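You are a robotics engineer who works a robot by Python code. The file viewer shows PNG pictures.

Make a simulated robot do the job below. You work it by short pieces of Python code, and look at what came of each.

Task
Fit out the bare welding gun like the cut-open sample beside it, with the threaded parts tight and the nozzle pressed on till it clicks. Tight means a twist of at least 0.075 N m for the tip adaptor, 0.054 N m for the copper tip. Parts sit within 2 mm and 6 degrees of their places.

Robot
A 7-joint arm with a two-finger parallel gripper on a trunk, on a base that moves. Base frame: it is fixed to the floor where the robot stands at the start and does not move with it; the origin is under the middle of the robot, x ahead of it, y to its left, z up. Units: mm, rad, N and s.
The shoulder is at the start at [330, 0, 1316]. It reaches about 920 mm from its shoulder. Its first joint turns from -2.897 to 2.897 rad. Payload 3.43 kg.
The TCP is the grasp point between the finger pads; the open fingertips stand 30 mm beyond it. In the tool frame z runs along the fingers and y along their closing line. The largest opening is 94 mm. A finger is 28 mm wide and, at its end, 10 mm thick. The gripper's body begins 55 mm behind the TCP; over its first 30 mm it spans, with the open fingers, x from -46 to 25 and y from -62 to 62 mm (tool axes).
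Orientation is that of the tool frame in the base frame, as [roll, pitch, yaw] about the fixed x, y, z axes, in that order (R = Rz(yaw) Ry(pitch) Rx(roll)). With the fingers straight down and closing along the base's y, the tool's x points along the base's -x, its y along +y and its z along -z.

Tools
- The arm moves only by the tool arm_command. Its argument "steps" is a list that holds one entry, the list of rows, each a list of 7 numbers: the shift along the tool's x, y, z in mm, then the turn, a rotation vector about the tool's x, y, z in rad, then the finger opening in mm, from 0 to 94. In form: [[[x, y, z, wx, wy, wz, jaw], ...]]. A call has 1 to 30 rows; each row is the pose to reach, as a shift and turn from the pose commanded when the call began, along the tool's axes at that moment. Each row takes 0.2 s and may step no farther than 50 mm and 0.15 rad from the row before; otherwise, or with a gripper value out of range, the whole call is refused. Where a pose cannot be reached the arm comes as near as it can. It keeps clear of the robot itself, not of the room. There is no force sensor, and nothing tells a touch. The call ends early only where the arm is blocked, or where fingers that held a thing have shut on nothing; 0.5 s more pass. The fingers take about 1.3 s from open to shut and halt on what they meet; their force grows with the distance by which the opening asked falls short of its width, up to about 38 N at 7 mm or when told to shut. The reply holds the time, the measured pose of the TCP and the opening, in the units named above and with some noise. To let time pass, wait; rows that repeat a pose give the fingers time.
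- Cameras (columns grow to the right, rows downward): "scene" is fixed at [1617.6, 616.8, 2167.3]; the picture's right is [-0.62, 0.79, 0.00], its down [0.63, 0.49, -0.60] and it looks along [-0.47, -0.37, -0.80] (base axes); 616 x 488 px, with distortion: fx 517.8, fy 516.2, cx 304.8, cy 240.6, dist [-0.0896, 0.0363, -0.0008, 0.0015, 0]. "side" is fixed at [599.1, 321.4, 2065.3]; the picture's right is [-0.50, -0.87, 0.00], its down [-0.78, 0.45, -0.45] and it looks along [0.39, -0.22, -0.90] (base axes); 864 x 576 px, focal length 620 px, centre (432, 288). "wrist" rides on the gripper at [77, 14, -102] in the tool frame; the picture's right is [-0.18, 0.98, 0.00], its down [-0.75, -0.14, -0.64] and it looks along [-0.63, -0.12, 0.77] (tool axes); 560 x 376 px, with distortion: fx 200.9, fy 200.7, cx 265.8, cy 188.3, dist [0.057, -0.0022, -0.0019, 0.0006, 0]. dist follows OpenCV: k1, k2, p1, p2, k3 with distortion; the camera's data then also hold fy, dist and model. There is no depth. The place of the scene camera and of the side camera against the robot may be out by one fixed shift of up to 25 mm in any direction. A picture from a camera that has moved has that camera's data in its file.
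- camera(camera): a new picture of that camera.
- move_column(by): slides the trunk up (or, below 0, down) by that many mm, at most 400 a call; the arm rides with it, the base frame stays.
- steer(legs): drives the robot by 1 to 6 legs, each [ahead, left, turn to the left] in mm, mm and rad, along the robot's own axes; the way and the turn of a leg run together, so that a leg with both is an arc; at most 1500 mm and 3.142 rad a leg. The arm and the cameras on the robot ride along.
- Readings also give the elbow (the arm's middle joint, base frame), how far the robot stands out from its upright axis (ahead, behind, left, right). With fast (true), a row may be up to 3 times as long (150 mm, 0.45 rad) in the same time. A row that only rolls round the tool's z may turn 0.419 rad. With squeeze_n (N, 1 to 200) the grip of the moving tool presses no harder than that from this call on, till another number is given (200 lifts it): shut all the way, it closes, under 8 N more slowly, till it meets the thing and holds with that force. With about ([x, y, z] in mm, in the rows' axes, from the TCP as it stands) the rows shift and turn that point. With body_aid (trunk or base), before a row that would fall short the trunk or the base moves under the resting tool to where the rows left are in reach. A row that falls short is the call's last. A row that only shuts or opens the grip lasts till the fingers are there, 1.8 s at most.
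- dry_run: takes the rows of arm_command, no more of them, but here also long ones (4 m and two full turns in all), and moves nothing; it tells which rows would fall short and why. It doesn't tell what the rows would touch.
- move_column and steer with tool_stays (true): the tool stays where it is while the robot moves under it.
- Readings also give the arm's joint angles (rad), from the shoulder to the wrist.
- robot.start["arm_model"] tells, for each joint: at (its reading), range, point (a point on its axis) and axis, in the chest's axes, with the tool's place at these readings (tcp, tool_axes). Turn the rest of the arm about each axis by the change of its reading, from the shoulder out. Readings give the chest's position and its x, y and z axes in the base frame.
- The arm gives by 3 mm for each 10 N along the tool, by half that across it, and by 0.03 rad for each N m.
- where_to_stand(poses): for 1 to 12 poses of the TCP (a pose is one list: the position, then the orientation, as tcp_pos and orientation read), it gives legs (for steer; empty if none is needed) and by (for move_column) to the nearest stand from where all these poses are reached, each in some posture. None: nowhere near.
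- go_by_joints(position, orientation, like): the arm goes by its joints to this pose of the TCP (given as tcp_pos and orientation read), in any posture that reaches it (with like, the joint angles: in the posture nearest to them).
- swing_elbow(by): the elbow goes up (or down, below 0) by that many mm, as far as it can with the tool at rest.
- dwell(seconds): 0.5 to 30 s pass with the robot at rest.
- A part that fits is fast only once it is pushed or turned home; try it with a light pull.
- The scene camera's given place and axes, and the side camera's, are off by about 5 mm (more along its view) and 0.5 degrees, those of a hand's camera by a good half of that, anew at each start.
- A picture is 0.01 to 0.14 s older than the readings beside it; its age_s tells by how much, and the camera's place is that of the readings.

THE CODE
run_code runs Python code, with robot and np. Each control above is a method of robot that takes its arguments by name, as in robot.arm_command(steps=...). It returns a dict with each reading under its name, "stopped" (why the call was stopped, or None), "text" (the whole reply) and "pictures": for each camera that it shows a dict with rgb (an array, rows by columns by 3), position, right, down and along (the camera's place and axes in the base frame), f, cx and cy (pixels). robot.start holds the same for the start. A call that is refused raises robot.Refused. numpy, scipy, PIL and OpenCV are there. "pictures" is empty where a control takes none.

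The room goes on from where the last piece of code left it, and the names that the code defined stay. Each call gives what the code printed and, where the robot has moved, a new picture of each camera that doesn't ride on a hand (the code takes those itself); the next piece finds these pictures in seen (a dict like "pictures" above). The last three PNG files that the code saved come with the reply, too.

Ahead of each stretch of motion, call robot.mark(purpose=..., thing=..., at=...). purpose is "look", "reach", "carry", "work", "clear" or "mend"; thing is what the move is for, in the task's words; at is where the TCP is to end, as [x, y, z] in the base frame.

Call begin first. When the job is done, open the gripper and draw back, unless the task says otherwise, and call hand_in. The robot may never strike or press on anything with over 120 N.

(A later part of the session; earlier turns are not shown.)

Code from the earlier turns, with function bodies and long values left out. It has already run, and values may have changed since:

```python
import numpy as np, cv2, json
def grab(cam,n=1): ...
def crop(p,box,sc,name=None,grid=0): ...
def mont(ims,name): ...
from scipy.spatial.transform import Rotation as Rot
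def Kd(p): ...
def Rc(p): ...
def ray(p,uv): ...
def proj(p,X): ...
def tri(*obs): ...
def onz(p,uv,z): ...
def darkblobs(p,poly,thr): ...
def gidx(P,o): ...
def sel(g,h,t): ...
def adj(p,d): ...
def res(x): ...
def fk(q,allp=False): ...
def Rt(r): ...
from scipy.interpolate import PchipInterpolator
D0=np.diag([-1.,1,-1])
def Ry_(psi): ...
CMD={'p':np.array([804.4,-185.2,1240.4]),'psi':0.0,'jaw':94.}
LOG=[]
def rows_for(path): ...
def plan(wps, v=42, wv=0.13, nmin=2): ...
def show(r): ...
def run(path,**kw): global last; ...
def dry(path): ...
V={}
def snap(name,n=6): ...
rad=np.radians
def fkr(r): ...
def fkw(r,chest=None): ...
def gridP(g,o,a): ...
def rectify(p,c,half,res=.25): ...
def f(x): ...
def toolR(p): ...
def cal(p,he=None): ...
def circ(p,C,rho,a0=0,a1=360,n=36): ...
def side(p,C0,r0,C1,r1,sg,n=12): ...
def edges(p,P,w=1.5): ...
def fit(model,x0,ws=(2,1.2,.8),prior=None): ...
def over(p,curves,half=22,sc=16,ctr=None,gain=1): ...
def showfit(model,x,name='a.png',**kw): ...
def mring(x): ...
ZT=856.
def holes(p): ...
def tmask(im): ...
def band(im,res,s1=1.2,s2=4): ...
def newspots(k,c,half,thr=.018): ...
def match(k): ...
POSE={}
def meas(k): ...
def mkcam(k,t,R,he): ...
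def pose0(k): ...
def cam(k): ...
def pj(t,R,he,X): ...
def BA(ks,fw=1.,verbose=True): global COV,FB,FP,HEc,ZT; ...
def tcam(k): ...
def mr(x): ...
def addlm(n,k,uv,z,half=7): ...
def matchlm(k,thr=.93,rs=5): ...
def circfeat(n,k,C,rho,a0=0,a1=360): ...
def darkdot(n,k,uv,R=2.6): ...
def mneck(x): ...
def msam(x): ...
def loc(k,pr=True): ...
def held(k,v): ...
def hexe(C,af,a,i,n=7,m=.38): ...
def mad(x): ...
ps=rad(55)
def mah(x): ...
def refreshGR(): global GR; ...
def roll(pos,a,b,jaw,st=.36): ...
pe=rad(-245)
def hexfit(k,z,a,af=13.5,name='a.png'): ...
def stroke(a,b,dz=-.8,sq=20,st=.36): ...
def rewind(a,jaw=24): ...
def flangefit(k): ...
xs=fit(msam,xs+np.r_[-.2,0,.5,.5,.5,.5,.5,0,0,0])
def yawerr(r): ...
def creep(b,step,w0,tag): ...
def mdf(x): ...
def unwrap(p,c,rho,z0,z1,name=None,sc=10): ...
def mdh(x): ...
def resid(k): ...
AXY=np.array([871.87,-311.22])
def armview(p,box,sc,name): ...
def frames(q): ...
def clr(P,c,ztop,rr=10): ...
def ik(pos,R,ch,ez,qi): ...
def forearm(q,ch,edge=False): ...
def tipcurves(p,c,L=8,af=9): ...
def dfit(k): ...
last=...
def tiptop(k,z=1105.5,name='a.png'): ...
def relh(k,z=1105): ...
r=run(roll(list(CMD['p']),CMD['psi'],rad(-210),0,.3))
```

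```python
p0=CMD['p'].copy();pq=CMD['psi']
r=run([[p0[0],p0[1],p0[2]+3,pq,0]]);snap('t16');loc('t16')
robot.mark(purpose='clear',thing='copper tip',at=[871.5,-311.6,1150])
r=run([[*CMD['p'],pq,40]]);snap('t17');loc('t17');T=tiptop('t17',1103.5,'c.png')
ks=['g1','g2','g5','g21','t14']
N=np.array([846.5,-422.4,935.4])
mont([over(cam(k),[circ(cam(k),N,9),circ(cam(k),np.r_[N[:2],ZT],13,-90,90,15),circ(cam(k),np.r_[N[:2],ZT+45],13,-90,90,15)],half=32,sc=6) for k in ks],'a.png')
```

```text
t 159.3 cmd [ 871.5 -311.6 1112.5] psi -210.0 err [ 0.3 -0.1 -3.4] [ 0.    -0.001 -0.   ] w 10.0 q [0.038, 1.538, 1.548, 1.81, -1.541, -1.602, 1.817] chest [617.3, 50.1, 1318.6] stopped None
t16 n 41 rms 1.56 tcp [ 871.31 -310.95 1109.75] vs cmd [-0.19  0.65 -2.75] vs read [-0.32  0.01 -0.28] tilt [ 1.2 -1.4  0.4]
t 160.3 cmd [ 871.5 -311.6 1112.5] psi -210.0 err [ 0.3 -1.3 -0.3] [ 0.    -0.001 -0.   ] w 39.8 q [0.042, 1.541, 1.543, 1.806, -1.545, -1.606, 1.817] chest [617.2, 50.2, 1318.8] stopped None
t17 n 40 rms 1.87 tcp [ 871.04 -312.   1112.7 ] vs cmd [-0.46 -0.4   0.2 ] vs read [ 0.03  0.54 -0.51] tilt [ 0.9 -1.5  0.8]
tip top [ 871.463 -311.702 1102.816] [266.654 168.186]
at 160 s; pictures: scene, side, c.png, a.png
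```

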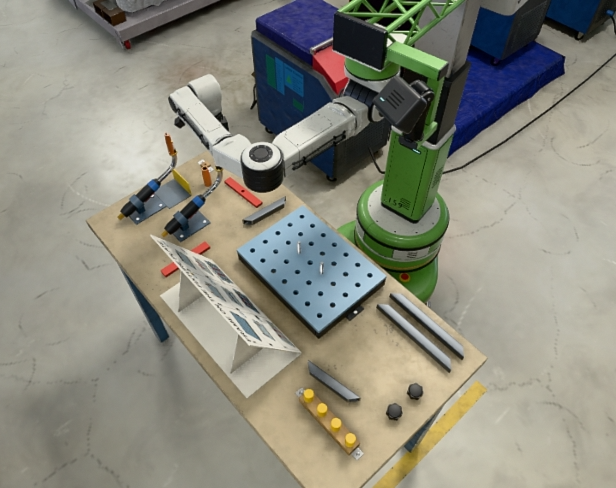

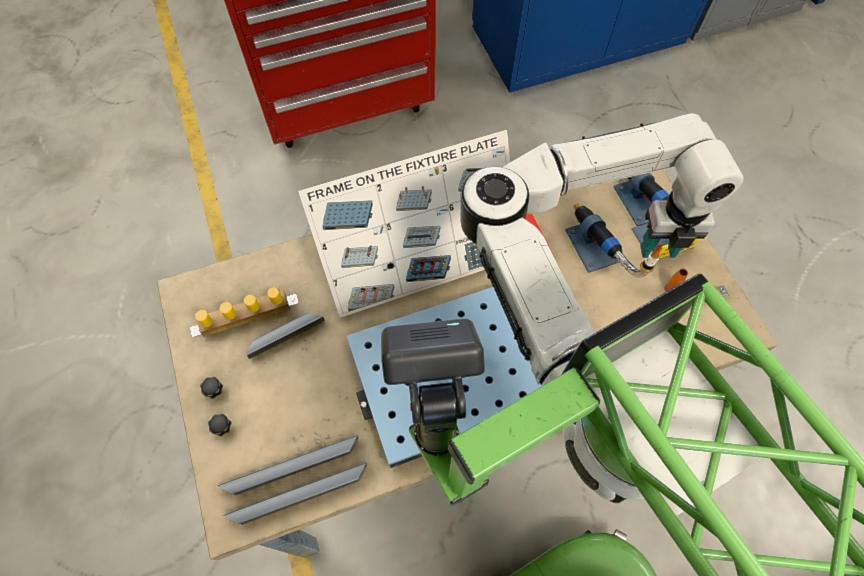

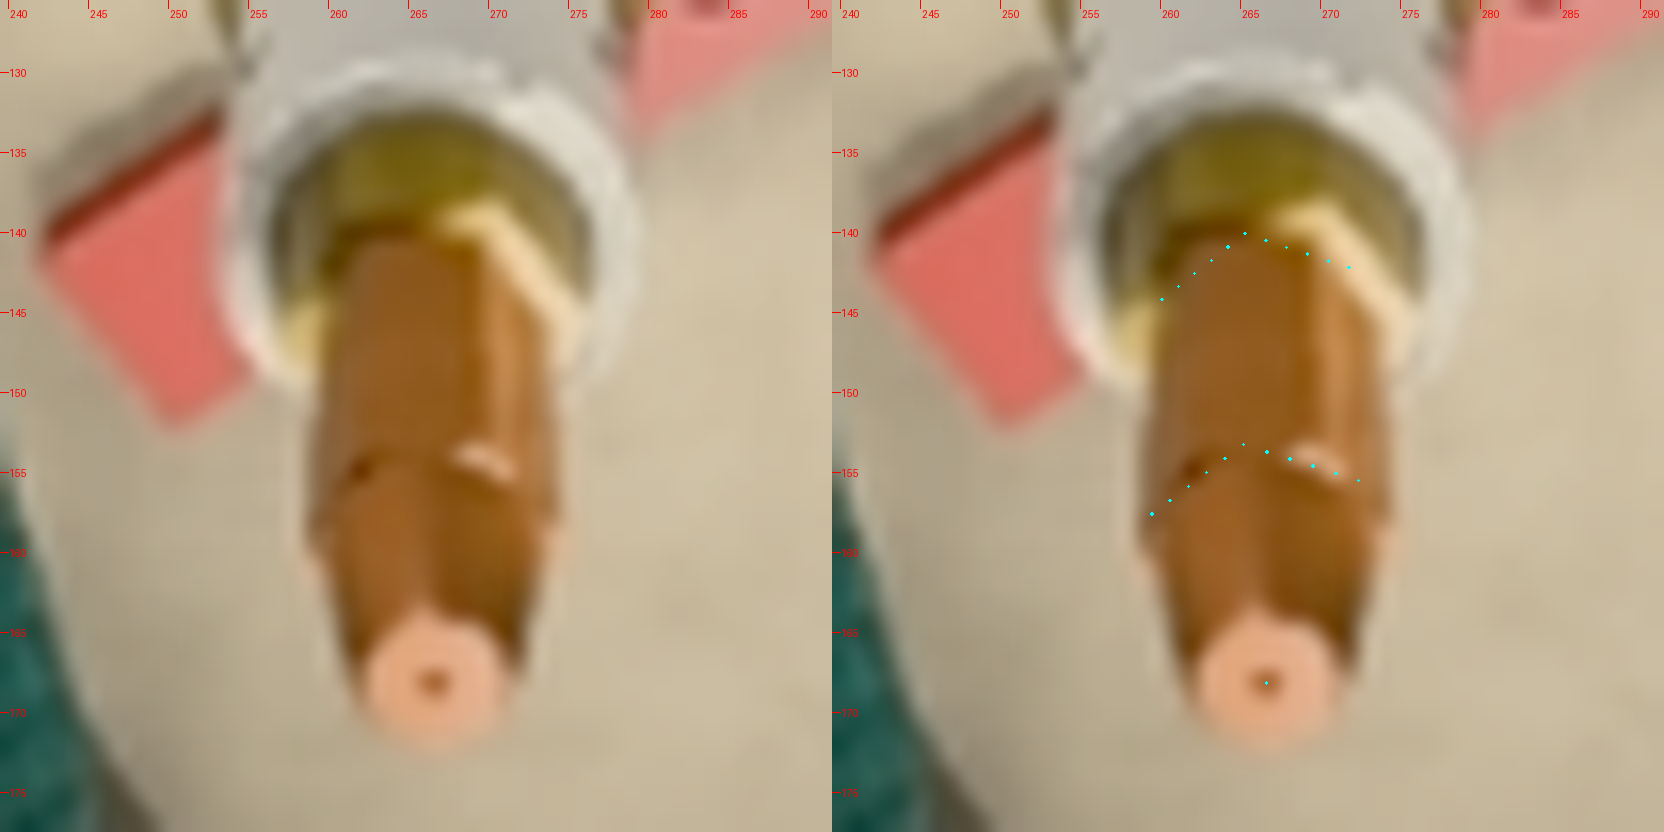

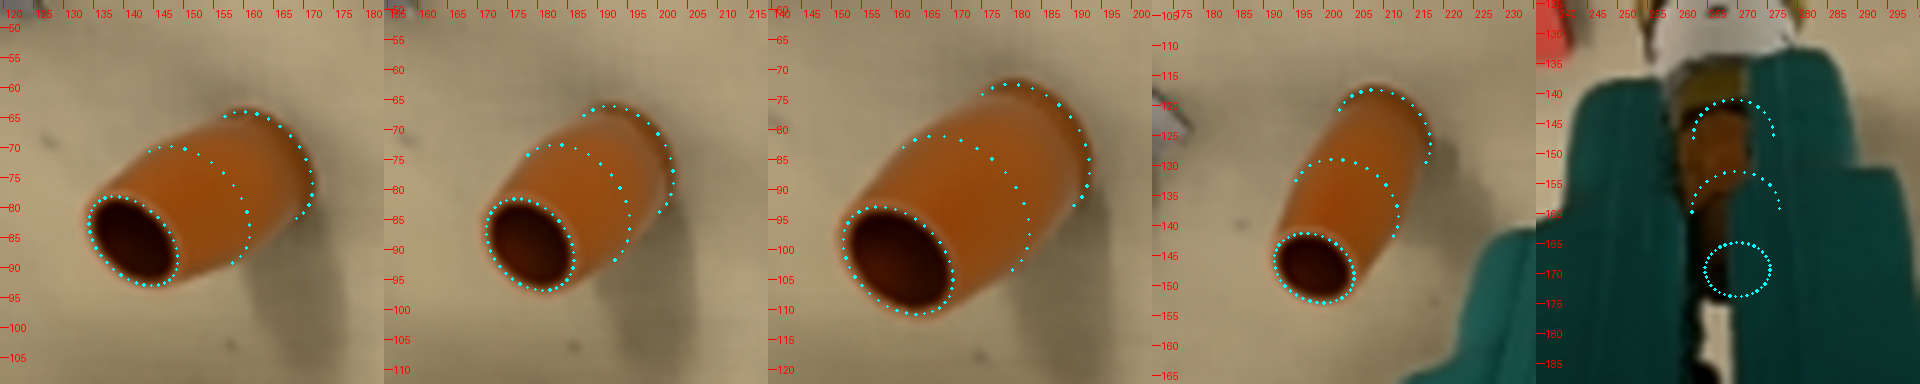

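```python
ch=np.array(last['chest position']);qn=np.array(last['joint angles']);print(last['elbow'],last['trunk travel left (down, up)'])
qi=qn.copy();qi[6]=-1
for dz in(0,80):
  for ez in(1220,1260,1300,1340,1380,1420):
    c=ch+[0,0,dz];q,e=ik(np.r_[N[:2],918],Ry_(rad(-40)),c,ez,qi);F=forearm(q,c);print(dz,ez,(fk(q,1)[2][3]+c).round(),e.round(2),clr(F,xs[:2],1107),clr(F,AXY,1104,4),q.round(2))
for a,b in LOG[-40:]: print(a['p'].round(),round(np.degrees(a['psi'])),b['elbow'],b['time_s'])
```

```text
[982.9, 0.7, 1310.0] [-511.0, 99.0]
0 1220 [ 934. -119. 1220.] 0.0 6.2 33.3 [ 0.39  1.32  1.8   1.32 -1.38 -1.29 -1.07]
0 1260 [ 935. -135. 1260.] 0.0 4.5 43.9 [ 0.43  1.45  1.98  1.32 -1.55 -1.14 -1.08]
0 1300 [ 927. -156. 1300.] 0.0 6.0 54.0 [ 0.5   1.58  2.18  1.32 -1.75 -0.98 -1.07]
0 1340 [ 909. -181. 1340.] 0.0 10.3 62.0 [ 0.6   1.7   2.42  1.34 -2.   -0.8  -1.  ]
0 1380 [ 894. -196. 1360.] 0.04 14.9 64.6 [ 0.67  1.77  2.57  1.35 -2.17 -0.7  -0.94]
0 1420 [ 894. -196. 1360.] 0.13 15.0 64.6 [ 0.67  1.77  2.57  1.35 -2.17 -0.7  -0.94]
80 1220 [ 902. -111. 1220.] 0.0 14.1 20.8 [ 0.4   1.07  1.65  1.17 -1.13 -1.32 -0.95]
80 1260 [ 913. -129. 1260.] 0.0 10.1 36.0 [ 0.44  1.22  1.87  1.16 -1.34 -1.17 -1.  ]
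80 1300 [ 914. -152. 1300.] 0.0 9.1 49.6 [ 0.51  1.35  2.1   1.15 -1.57 -1.   -1.02]
80 1340 [ 904. -180. 1340.] 0.0 11.1 60.5 [ 0.6   1.48  2.36  1.16 -1.85 -0.82 -0.99]
80 1380 [ 889. -202. 1367.] 0.03 16.1 65.2 [ 0.69  1.57  2.57  1.18 -2.1  -0.68 -0.92]
80 1420 [ 889. -202. 1367.] 0.12 16.2 65.3 [ 0.69  1.57  2.57  1.18 -2.1  -0.68 -0.92]
[ 871. -311. 1087.] -245 [985.4, -3.0, 1309.3] 50.9
[ 871. -311. 1087.] 55 [985.2, -3.1, 1282.8] 54.8
[ 871. -311. 1086.] -245 [986.8, 0.6, 1310.1] 59.6
[ 871. -311. 1086.] 55 [985.5, -0.2, 1282.3] 63.9
[ 871. -311. 1085.] -245 [986.7, -3.4, 1310.7] 68.7
[ 871. -311. 1085.] 55 [982.0, -2.1, 1281.5] 72.6
[ 871. -311. 1084.] 5 [983.6, -4.1, 1288.0] 75.0
[ 871. -311. 1084.] -45 [984.7, -3.3, 1292.5] 76.4
[ 871. -311. 1084.] -95 [986.7, -1.7, 1302.2] 77.5
[ 871. -311. 1084.] -145 [985.6, -2.7, 1305.1] 78.8
[ 871. -311. 1084.] -195 [985.0, -2.4, 1303.7] 80.4
[ 871. -311. 1084.] -245 [984.5, -3.7, 1306.9] 81.6
[ 871. -311. 1084.] 55 [983.1, -3.5, 1285.4] 85.4
[ 871. -311. 1084.] 10 [985.2, -0.2, 1291.0] 88.2
[ 871. -311. 1084.] -35 [988.2, -0.8, 1297.5] 89.4
[ 871. -311. 1088.] -35 [988.2, -0.8, 1297.5] 89.7
[ 871. -311. 1088.] -35 [984.4, -2.6, 1298.4] 90.7
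[1094.  364.  922.] -26 [769.3, 366.0, 1190.1] 96.1
[1094.  364.  900.] -26 [770.6, 357.0, 1176.9] 99.2
[ 872. -312. 1122.] 0 [989.7, -3.1, 1307.1] 104.1
[ 873. -311. 1116.] 0 [986.6, -4.6, 1302.5] 104.8
[ 873. -311. 1110.] 0 [986.5, -2.6, 1297.0] 106.0
[ 873. -311. 1082.] 0 [983.8, 0.6, 1282.8] 107.4
[ 873. -311. 1084.] 0 [983.4, -0.1, 1285.4] 108.3
[ 790. -491.  948.] 20 [892.9, -183.8, 1218.5] 110.9
[ 790. -491.  908.] 20 [882.0, -181.6, 1196.8] 113.8
[ 872. -311. 1134.] 55 [986.9, -3.1, 1304.5] 117.0
[ 872. -313. 1122.] 55 [984.5, -6.6, 1293.9] 117.8
[ 871. -312. 1114.] 55 [984.7, -3.9, 1293.3] 119.1
[ 872. -312. 1112.] 55 [985.9, -4.1, 1295.5] 127.0
[ 872. -312. 1112.] -245 [987.5, -2.3, 1304.5] 131.9
[ 872. -312. 1112.] 55 [985.6, -1.4, 1290.2] 136.0
[ 872. -312. 1111.] -245 [987.1, -2.8, 1308.7] 140.9
[ 872. -312. 1111.] 55 [988.2, -4.0, 1293.4] 144.8
[ 872. -312. 1110.] -245 [983.9, -4.9, 1305.7] 149.7
[ 872. -312. 1110.] 55 [985.9, -4.5, 1293.0] 153.6
[ 872. -312. 1110.] -95 [986.8, -4.1, 1305.1] 156.8
[ 872. -312. 1110.] -210 [987.3, -1.2, 1305.9] 158.9
[ 872. -312. 1113.] -210 [987.3, -1.2, 1305.9] 159.3
[ 872. -312. 1113.] -210 [982.9, 0.7, 1310.0] 160.3
at 160 s; pictures: none, as the robot has not moved
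```

```python
def boxpts(lo,hi,st=6):
    g=[np.linspace(a,b,max(2,int((b-a)/st)+1)) for a,b in zip(lo,hi)];P=np.array(np.meshgrid(*g)).reshape(3,-1).T
    return P[((P==lo)|(P==hi)).any(1)]
HAND=np.vstack([boxpts([-46,-62,-90],[27,62,-55]),boxpts([-46,-52,-130],[42,52,-90]),boxpts([-40,-40,-200],[40,40,-130]),boxpts([40,-12,-140],[108,42,-85]),boxpts([-14,-45,-55],[14,45,12]),boxpts([-14,-33,12],[14,33,30])])
def Rtool(psi,th): return Rot.from_euler('z',psi).as_matrix()@Rot.from_euler('y',-th).as_matrix()@D0
print(Rtool(0,.5)[:,2])
out=[]
for psd in(-20,0,20,40,60,80):
  for thd in(20,30,40,50):
    R=Rtool(rad(psd),rad(thd));tcp=np.r_[N[:2],897]-R[:,2]*14;W=tcp-R[:,2]*205
    row=[]
    for de in(85,170):
        q,e=ik(tcp,R,ch,W[2]+de,np.r_[qi[:6],-1.8-rad(psd)]);F=np.vstack([forearm(q,ch),HAND@R.T+tcp]);row+=[e.round(1),clr(F,xs[:2],1107),clr(F,AXY,1104,4),q[4:].round(2)]
    print(psd,thd,W.round(),*row,F[:,2].min().round())
```

```text
[ 0.479  0.    -0.878]
-20 20 [ 776. -397. 1103.] 0.0 50.1 0.0 [-0.87 -1.45 -1.68] 0.0 50.1 33.3 [-1.13 -1.18 -1.85] 877.0
-20 30 [ 744. -385. 1087.] 0.0 49.6 2.0 [-0.65 -1.55 -1.76] 0.0 49.6 30.8 [-0.9  -1.32 -1.99] 876.0
-20 40 [ 714. -374. 1065.] 0.0 48.7 4.4 [-0.42 -1.65 -1.8 ] 0.0 48.7 29.7 [-0.68 -1.48 -2.08] 876.0
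-20 50 [ 689. -365. 1038.] 0.0 48.5 21.3 [-0.17 -1.75 -1.8 ] 0.0 48.5 26.8 [-0.47 -1.64 -2.12] 876.0
0 20 [ 772. -422. 1103.] 0.0 34.1 2.6 [-0.91 -1.54 -1.98] 0.0 34.1 36.2 [-1.23 -1.26 -2.13] 877.0
0 30 [ 737. -422. 1087.] 0.0 40.2 1.7 [-0.71 -1.68 -2.03] 0.0 40.2 39.8 [-1.04 -1.42 -2.23] 876.0
0 40 [ 706. -422. 1065.] 0.0 39.4 0.0 [-0.49 -1.82 -2.04] 0.0 39.4 37.1 [-0.86 -1.59 -2.29] 876.0
0 50 [ 679. -422. 1038.] 0.0 39.2 8.6 [-0.24 -1.94 -1.99] 0.0 39.2 30.2 [-0.67 -1.76 -2.3 ] 876.0
20 20 [ 776. -448. 1103.] 0.0 15.0 4.0 [-0.98 -1.62 -2.25] 0.0 15.0 40.8 [-1.36 -1.31 -2.37] 877.0
20 30 [ 744. -460. 1087.] 0.0 27.5 0.4 [-0.79 -1.77 -2.27] 0.0 27.5 51.8 [-1.21 -1.48 -2.44] 876.0
20 40 [ 714. -471. 1065.] 0.0 33.8 0.0 [-0.57 -1.92 -2.24] 0.0 33.8 47.9 [-1.06 -1.65 -2.46] 876.0
20 50 [ 689. -480. 1038.] 0.1 35.2 7.9 [-0.46 -2.01 -2.24] 0.0 35.2 42.7 [-0.88 -1.82 -2.44] 876.0
40 20 [ 789. -471. 1103.] 0.0 12.9 5.6 [-1.05 -1.67 -2.51] 0.0 12.9 58.3 [-1.52 -1.34 -2.6 ] 877.0
40 30 [ 763. -493. 1087.] 0.0 14.1 0.3 [-0.88 -1.83 -2.49] 0.0 14.1 61.3 [-1.42 -1.51 -2.61] 876.0
40 40 [ 739. -513. 1065.] 0.0 21.2 0.0 [-0.62 -1.99 -2.41] 0.0 21.2 60.7 [-1.3  -1.68 -2.59] 876.0
40 50 [ 718. -530. 1038.] 0.1 30.3 32.2 [-0.68 -2.01 -2.43] 0.0 30.3 62.0 [-1.12 -1.84 -2.53] 876.0
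60 20 [ 809. -487. 1103.] 0.0 0.0 6.9 [-1.14 -1.69 -2.77] 0.0 0.0 64.1 [-1.69 -1.35 -2.81] 877.0
60 30 [ 792. -517. 1087.] 0.0 7.7 0.0 [-0.96 -1.87 -2.69] 0.0 9.7 69.6 [-1.68 -1.52 -2.77] 876.0
60 40 [ 776. -544. 1065.] 0.0 12.1 7.8 [-0.71 -2.01 -2.58] 0.0 12.1 74.7 [-1.67 -1.67 -2.69] 876.0
60 50 [ 763. -568. 1038.] 0.1 12.8 45.7 [-0.63 -2.01 -2.48] 0.0 12.8 74.4 [-1.95 -1.76 -2.52] 876.0
80 20 [ 833. -496. 1103.] 0.1 0.0 0.8 [-1.13 -1.76 -3.  ] 0.5 0.0 2.0 [-1.15 -1.75 -3.  ] 877.0
80 30 [ 827. -530. 1087.] 0.0 0.0 0.0 [-1.03 -1.89 -2.9 ] 0.0 0.0 74.8 [-2.01 -1.5  -2.92] 876.0
80 40 [ 822. -561. 1065.] 0.0 0.0 8.1 [-0.65 -2.01 -2.72] 0.1 0.0 72.6 [-2.19 -1.69 -2.75] 876.0
80 50 [ 817. -588. 1038.] 13.9 0.8 62.1 [-2.11 -1.92 -2.59] 5.0 0.8 79.4 [ 1.6  -1.96 -2.34] 876.0
at 160 s; pictures: none, as the robot has not moved
```

```python
CMD['th']=0.
def Rcmd(c=None): c=c or CMD;return Rtool(c['psi'],c.get('th',0))
def rows_for(path):
    R=Rcmd();return [[*(R.T@(np.array(w[:3])-CMD['p'])),*Rot.from_matrix(R.T@Rtool(w[3],w[5])).as_rotvec(),w[4]] for w in path]
def plan(wps,v=42,wv=.14,nmin=2):
    W=np.array([[*CMD['p'],CMD['psi'],CMD['jaw'],CMD['th']]]+[list(w) for w in wps],float)
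    def ln(W): return np.maximum(np.maximum(np.linalg.norm(np.diff(W[:,:3],axis=0),axis=1)/v,np.hypot(np.diff(W[:,3]),np.diff(W[:,5]))/wv),1e-6)
    s=np.r_[0,np.cumsum(ln(W))];F=PchipInterpolator(s,W)(np.linspace(0,s[-1],600))
    s=np.r_[0,np.cumsum(ln(F))];L=s[-1];n=nmin
    while True:
        sp=np.minimum(1,np.minimum(np.arange(1,n+1),np.arange(n,0,-1))*.4)
        if sp.sum()>=L:break
        n+=1
    t=np.cumsum(sp)/sp.sum()*L
    return np.array([np.interp(t,s,F[:,k]) for k in range(6)]).T
def show(r):
    e=Rot.from_matrix(Rt(r)@Rcmd().T).as_rotvec()
    print('t',r['time_s'],'cmd',CMD['p'].round(1),'psi',round(np.degrees(CMD['psi']),1),'err',(np.array(r['tcp_pos'])-CMD['p']).round(1),e.round(4),'w',r['gripper_width'],'q',r['joint angles'],'elbow',r['elbow'],'stopped',r['stopped'])
def run(path,**kw):
    global last
    path=np.array(path,float)
    for i in range(0,len(path),30):
        c=path[i:i+30]
        r=robot.arm_command(steps=[[[float(a) for a in row] for row in rows_for(c)]],**kw)
        CMD.update(p=c[-1,:3].copy(),psi=c[-1,3],jaw=c[-1,4],th=c[-1,5]);last=r
        LOG.append((dict(CMD),{k:v for k,v in r.items() if k!='pictures'}));show(r)
        if r['stopped']: print(r['text']);break
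    return r
def room(r):
    F=np.vstack([forearm(np.array(r['joint angles']),np.array(r['chest position'])),HAND@Rt(r).T+r['tcp_pos']]);print('room sample',clr(F,xs[:2],1107),'gun',clr(F,AXY,1104,4))
pn,th=rad(-20),rad(20);RN=Rtool(pn,th);GN=np.r_[N[:2],903]-RN[:,2]*8;print(GN)
pa=plan([[871.5,-311.6,1146,rad(-185),42,0],[852,-358,1152,rad(-110),46,rad(5)],[836,-412,1085,rad(-45),46,rad(16)],[GN[0]-6,GN[1]+2,975,pn,46,th]]);print(len(pa));dry(pa)
qq=qn.copy()
for w in pa[5::2]:
    R=Rtool(w[3],w[5]);W=w[:3]-R[:,2]*205;qq,e=ik(w[:3],R,ch,1316-(1316-W[2])*.6,qq);F=np.vstack([forearm(qq,ch),HAND@R.T+w[:3]]);print(w[:3].round(),e.round(1),clr(F,xs[:2],1107),clr(F,AXY,1104,4))
```

```text
[ 843.929 -421.464  910.518]
26
would fall short: row 24, 25, 26 (row 24: joint 7 at its end (1 is at the shoulder); short by 12.0 mm and 1.815 rad; another posture of the arm reaches the last pose; with body_aid the robot looks for a place from which the rows are in reach)
[ 870. -315. 1148.] 0.0 120.2 14.4
[ 866. -324. 1150.] 0.0 112.5 15.9
[ 861. -336. 1151.] 0.0 103.2 18.5
[ 856. -349. 1152.] 0.0 96.3 29.8
[ 851. -361. 1152.] 0.0 93.0 41.6
[ 846. -374. 1145.] 0.0 85.8 50.6
[ 841. -389. 1131.] 0.0 78.8 54.1
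[ 838. -403. 1111.] 0.0 72.9 53.1
[ 836. -412. 1084.] 0.0 68.7 40.5
[ 837. -418. 1024.] 0.0 60.2 34.9
[ 838. -419.  975.] 0.0 54.4 38.0
at 160 s; pictures: scene, side
```

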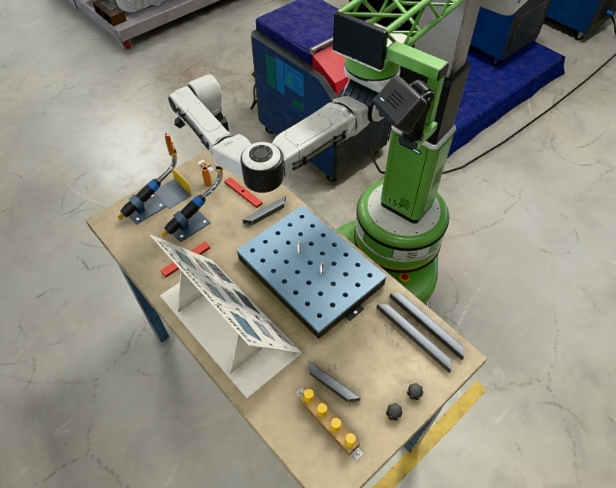

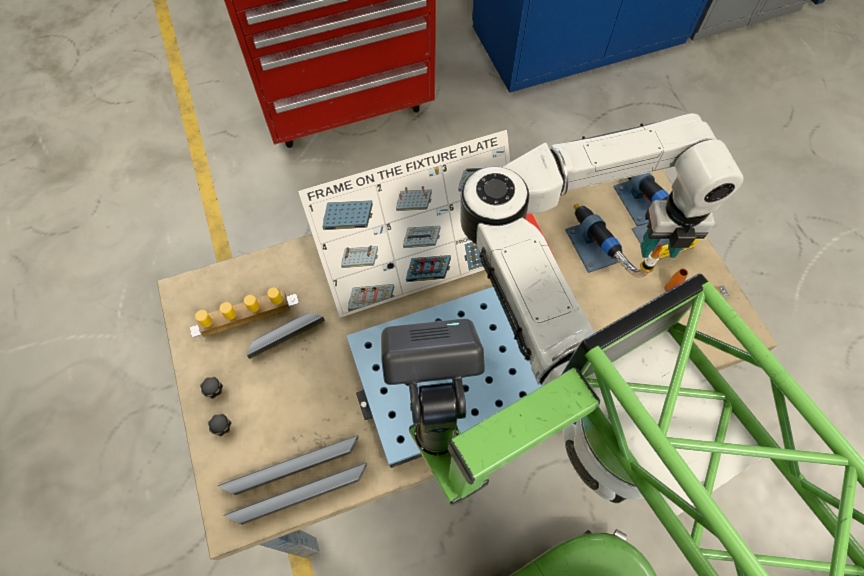

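```python
def rows_for(path):
    R=Rcmd();o=[];pv=np.zeros(3)
    for w in path:
        v=Rot.from_matrix(R.T@Rtool(w[3],w[5])).as_rotvec();n=np.linalg.norm(v)
        if n>1e-6:
            v2=v*(n-2*np.pi)/n
            if np.linalg.norm(v2-pv)<np.linalg.norm(v-pv): v=v2
        pv=v;o.append([*(R.T@(np.array(w[:3])-CMD['p'])),*v,w[4]])
    return o
tx=robot.dry_run(steps=[[[float(a) for a in row] for row in rows_for(pa)]])['text'];print(tx)
if tx.startswith('every row'):
    robot.mark(purpose='reach',thing='nozzle',at=[float(a) for a in GN])
    r=run(pa);room(r)
    p=snap('n1');loc('n1');crop(p,(0,0,560,376),2,'a.png',grid=20)
```

```text
every row is in reach
t 166.0 cmd [ 837.9 -419.5  975. ] psi -20.0 err [-1.3  0.4  0.9] [-0.001 -0.001 -0.002] w 46.2 q [0.389, 1.403, 1.74, 1.635, -1.04, -1.47, -1.751] elbow [942.8, -124.4, 1246.7] stopped None
room sample 55.9 gun 38.1
n1 n 7 rms 1.62 tcp [ 836.78 -419.73  975.28] vs cmd [-1.15 -0.26  0.28] vs read [-0.2   0.04 -0.78] tilt [-120.5 -330.2   -2.5]
at 166 s; pictures: scene, side, a.png
```

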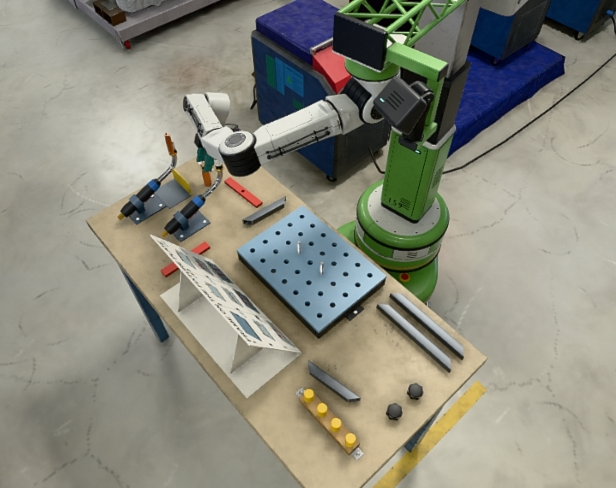

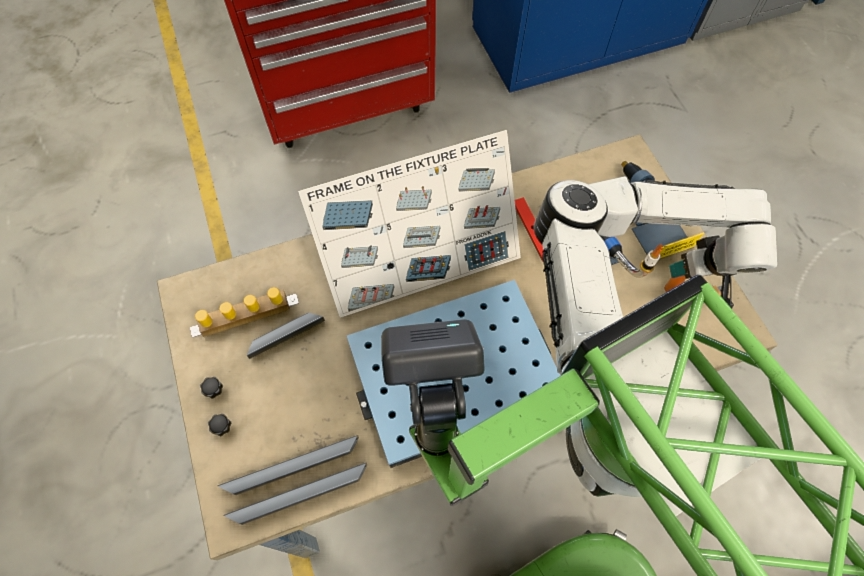

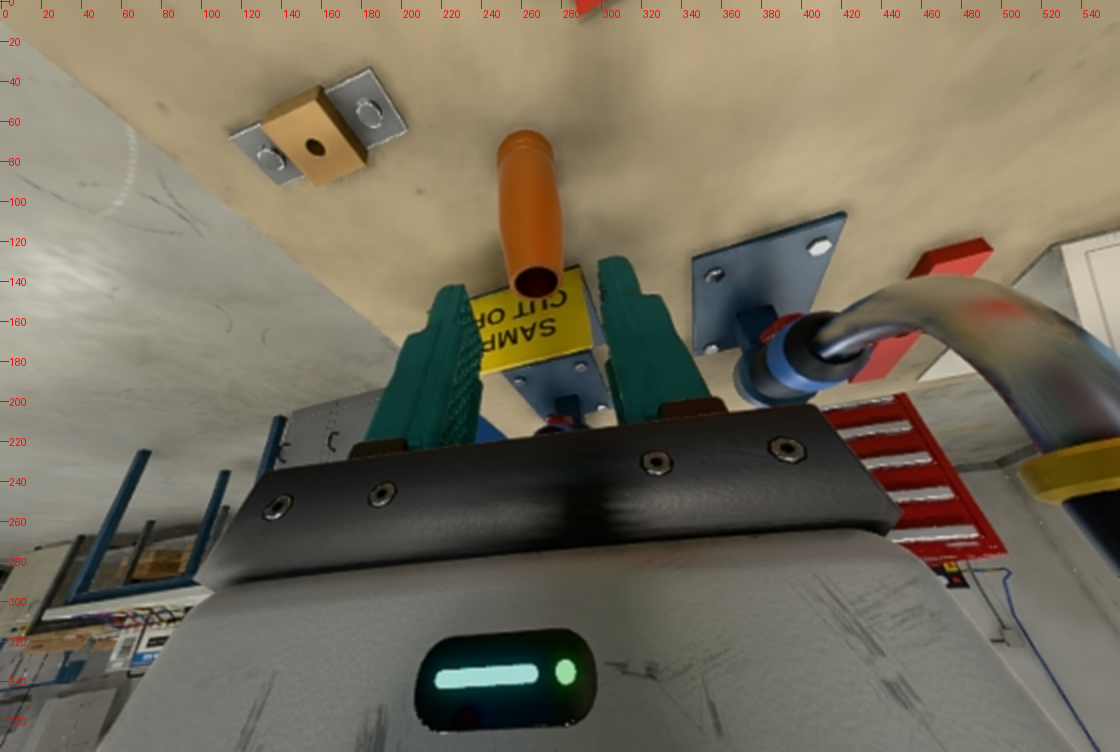

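```python
p=cam('n1')
def mnz(x):
    c=lambda h:np.r_[x[:2],ZT+h]
    return [(p,circ(p,c(x[2]),x[3])),(p,circ(p,c(0),x[4],-80,80,24)),(p,side(p,c(14),x[5],c(40),x[5],1)),(p,side(p,c(14),x[5],c(40),x[5],-1)),(p,side(p,c(55),x[6],c(72),x[7],1)),(p,side(p,c(55),x[6],c(72),x[7],-1))]
xz=fit(mnz,[*N[:2],76.2,8.3,13.3,13,12,10]);showfit(mnz,xz,half=50,sc=10)
ch=np.array(last['chest position']);qn=np.array(last['joint angles'])
for ez in(1200,1240,1280,1320):
    q,e=ik(GN,RN,ch,ez,qn);F=np.vstack([forearm(q,ch),HAND@RN.T+GN]);print(ez,e.round(1),clr(F,xs[:2],1107),clr(F,AXY,1104,4),q.round(2))
r=robot.swing_elbow(by=95);last=r;show(r);room(r)
r=run(plan([[GN[0]+.5,GN[1],945,pn,46,th]],v=20));room(r)
```

```text
fit [ 846.05 -421.8    77.14    8.28   13.31   13.05   11.88   11.21] rms 0.209 107
1200 0.0 48.1 3.7 [ 0.39  1.27  1.77  1.54 -0.92 -1.41 -1.7 ]
1240 0.0 48.1 19.4 [ 0.44  1.4   1.91  1.53 -1.04 -1.29 -1.79]
1280 0.0 48.1 36.6 [ 0.51  1.52  2.06  1.51 -1.16 -1.15 -1.86]
1320 0.0 48.1 37.9 [ 0.6   1.64  2.23  1.51 -1.29 -1.   -1.92]
t 167.2 cmd [ 837.9 -419.5  975. ] psi -20.0 err [-1.2 -0.5  0.6] [-0.002 -0.003 -0.004] w 46.2 q [0.515, 1.693, 2.073, 1.611, -1.304, -1.148, -1.888] elbow [922.8, -160.6, 1339.9] stopped None
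room sample 55.7 gun 38.9
t 168.1 cmd [ 844.4 -421.5  945. ] psi -20.0 err [0.9 0.3 0.2] [-0.001 -0.001 -0.004] w 46.2 q [0.522, 1.63, 2.091, 1.559, -1.258, -1.127, -1.874] elbow [922.4, -162.4, 1320.6] stopped None
room sample 47.1 gun 37.0
at 168 s; pictures: scene, side, a.png
```

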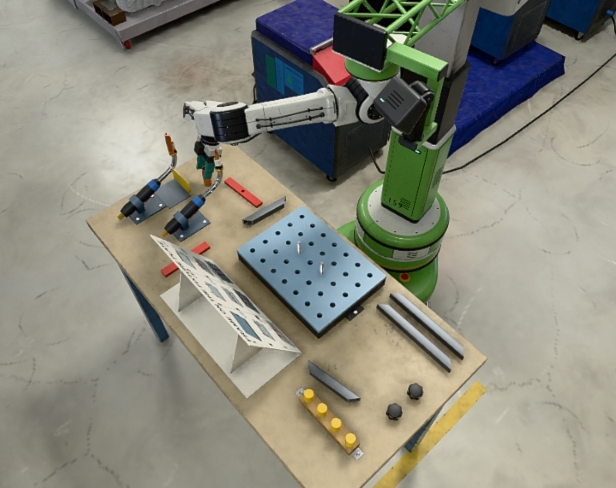

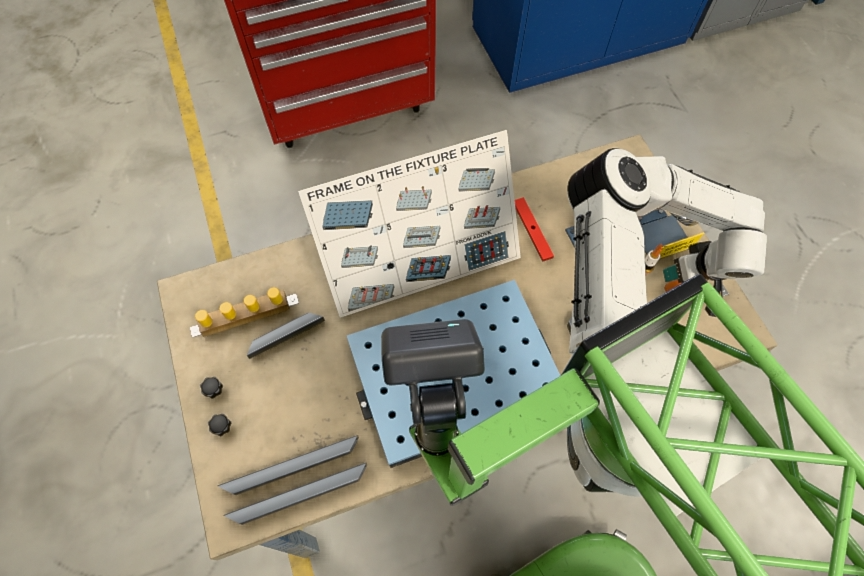

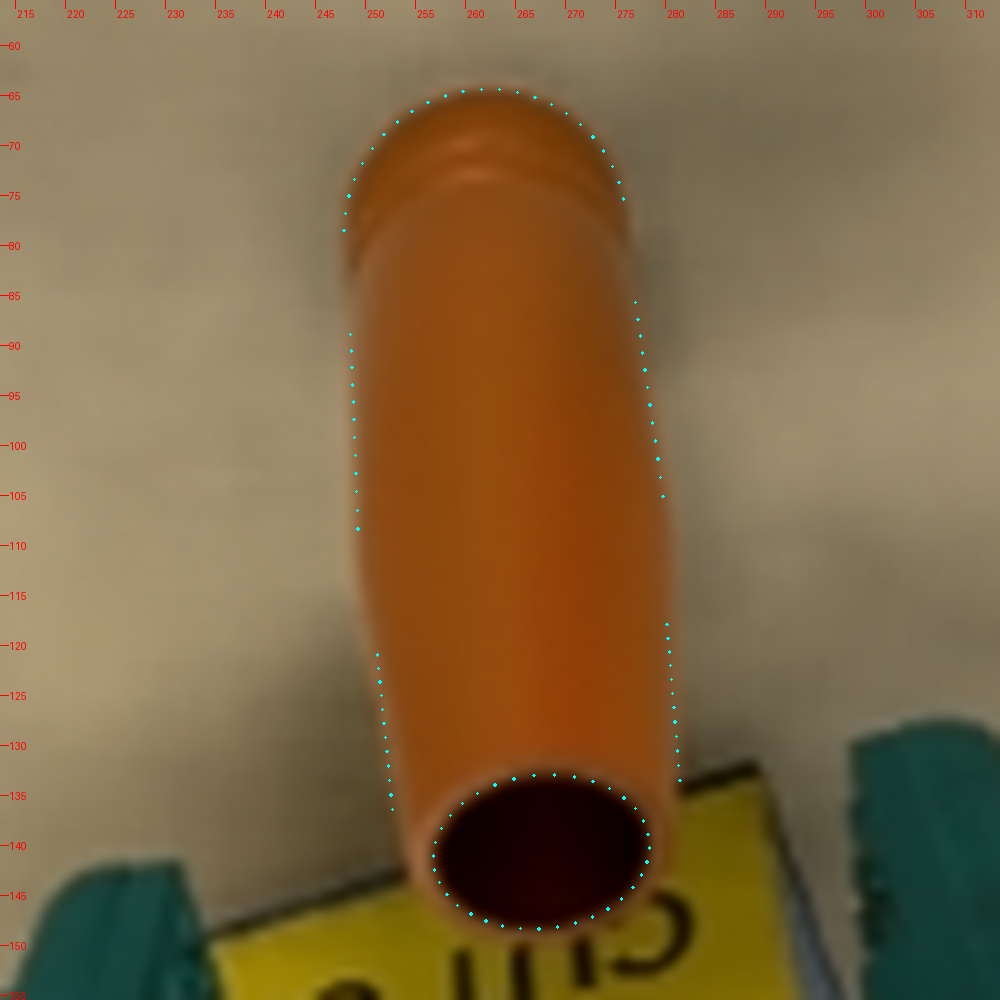

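```python
snap('n2');t,R=loc('n2');p=cam('n2');x2=fit(mnz,xz)
g=np.r_[x2[:2],903]-RN[:,2]*8-(t-CMD['p']);print(g)
assert np.linalg.norm(g-GN)<3
r=run(np.vstack([plan([[*g,pn,46,th]],v=16),[*g,pn,0,th]]),squeeze_n=200);room(r)
snap('n3');t,R=loc('n3');p=cam('n3')
def mn2(x):
    c=lambda h:np.r_[x[:2],ZT+h]
    return [(p,circ(p,c(x[2]),8.3)),(p,circ(p,c(0),13.3,-80,80,30))]
x3=fit(mn2,x2[:3]);showfit(mn2,x3,half=60,sc=9)
```

```text
n2 n 4 rms 2.42 tcp [ 843.59 -421.68  945.  ] vs cmd [-0.83 -0.22  0.  ] vs read [-0.43 -0.25  0.15] tilt [-120.2 -329.4   -3.3]
fit [ 846.14 -421.54   77.26    8.28   13.33   13.01   12.8    10.7 ] rms 0.229 105
[ 844.404 -420.382  910.513]
t 170.2 cmd [ 844.4 -420.4  910.5] psi -20.0 err [-0.6  0.8  0.3] [-0.002 -0.003 -0.004] w 26.8 q [0.541, 1.576, 2.128, 1.517, -1.215, -1.093, -1.89] elbow [916.2, -169.3, 1296.1] stopped None
room sample 49.2 gun 36.1
n3 n 4 rms 1.41 tcp [ 843.69 -420.79  910.98] vs cmd [-0.72 -0.41  0.46] vs read [ 0.31 -0.87 -0.21] tilt [-121.5 -330.4   -4.5]
fit [ 845.83 -421.09   77.01] rms 0.148 51
at 170 s; pictures: scene, side, a.png
```

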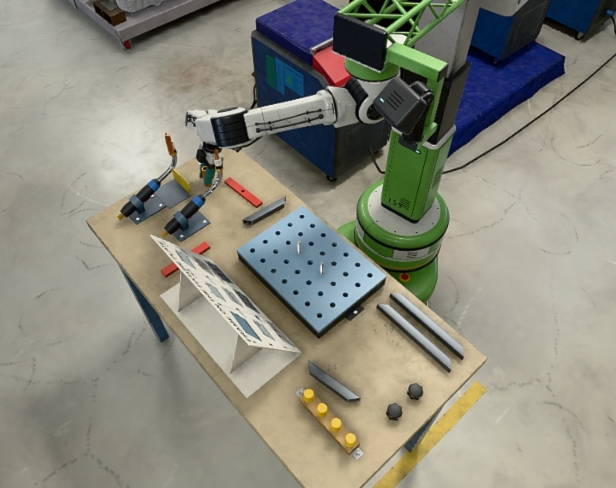

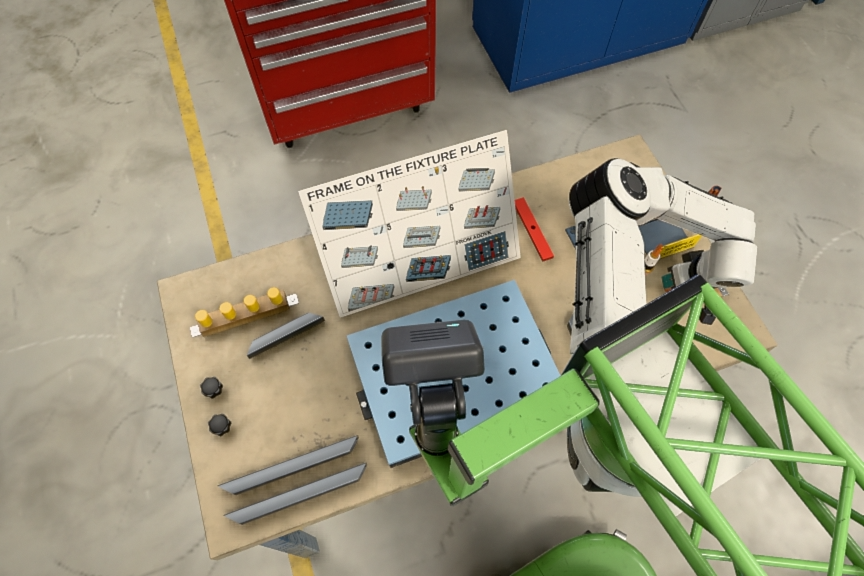

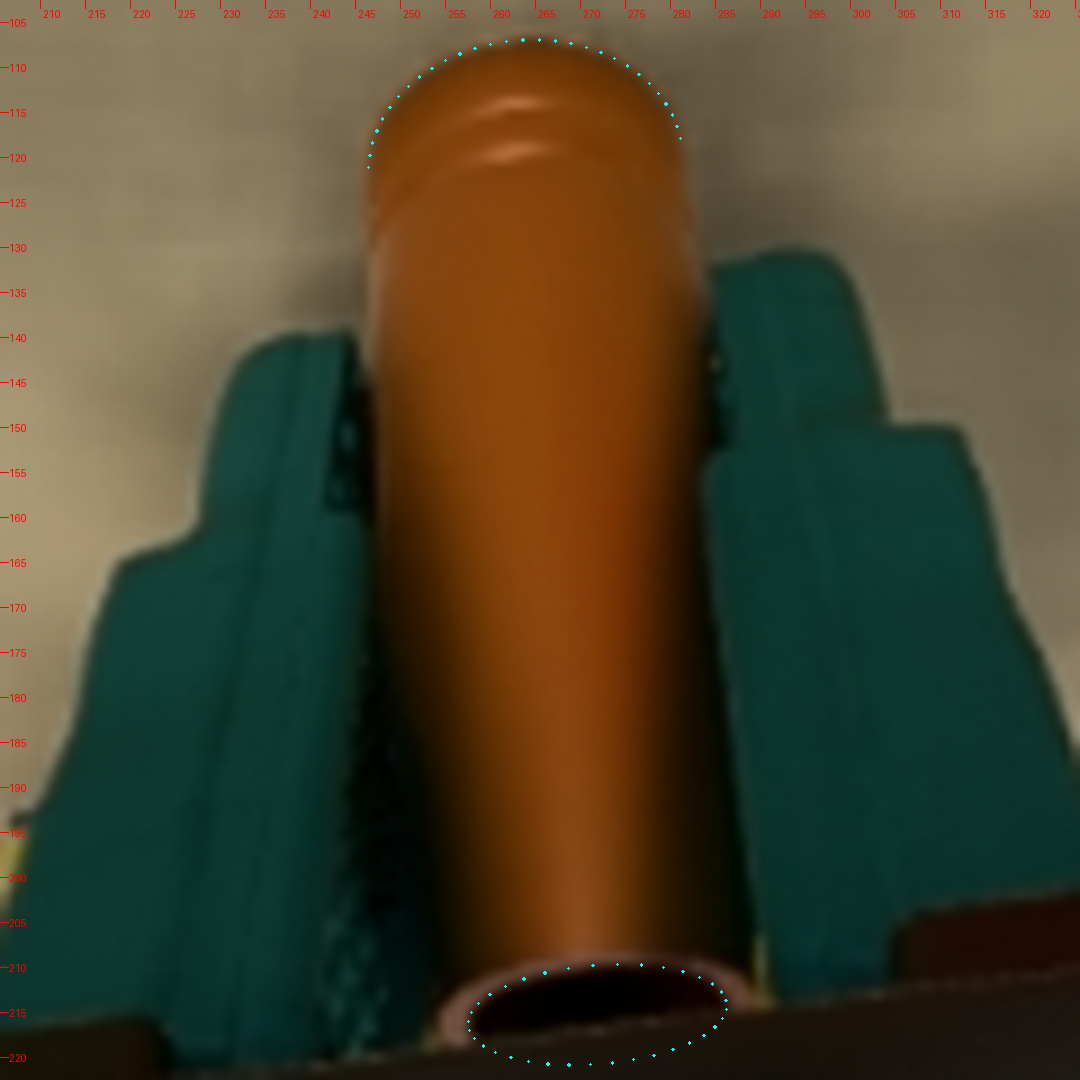

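```python
t,R=POSE['n3'];NB=R.T@(np.r_[x3[:2],ZT]-t);NA=R.T@np.array([0,0,1.]);off=RN@NB;print(NB,NA,off)
tg=AXY-off[:2]+[.5,0]
robot.mark(purpose='carry',thing='nozzle',at=[float(tg[0]),float(tg[1]),1080])
pa=plan([[843.5,-420,1010,pn,0,th],[848,-402,1135,pn,0,th],[864,-335,1184,pn,0,th],[*tg,1168,pn,0,th]],v=38);dry(pa)
r=run(pa);room(r)
def nozz(k):
    t,R=POSE[k];b=t+R@NB;print('nozzle bottom',b.round(2),'axis',(R@NA*1000).round(1)[:2],'off',(b[:2]-AXY).round(2));return b
snap('n4');loc('n4');b=nozz('n4');p=cam('n4')
mont([over(p,[circ(p,b,13.3,-80,80,20),circ(p,b+POSE['n4'][1]@NA*77,8.3),circ(p,np.r_[AXY,1067.2],10.5),circ(p,np.r_[AXY,1043.2],10.5,-80,80,20),circ(p,np.r_[AXY,1022.5],13.3,-80,80,20)],half=90,sc=7)],'a.png');crop(p,(0,0,560,376),2,'b.png')
```

```text
[15.859  0.485 49.28 ] [-0.345 -0.    -0.939] [  2.001  -0.212 -51.732]
every row is in reach
t 172.8 cmd [ 870.4 -311.  1168. ] psi -20.0 err [-0.7  1.3  1.1] [-0.002 -0.003 -0.004] w 26.9 q [0.058, 1.89, 1.621, 2.002, -1.491, -1.442, -1.731] elbow [968.1, -5.9, 1430.3] stopped None
room sample 132.5 gun 32.2
n4 n 12 rms 1.61 tcp [ 869.75 -310.01 1168.98] vs cmd [-0.62  1.    0.98] vs read [-0.3   0.39 -0.04] tilt [-121.4 -330.    -3.4]
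nozzle bottom [ 871.86 -310.3  1117.25] axis [0.5 0.1] off [-0.01  0.92]
at 173 s; pictures: scene, side, a.png, b.png
```

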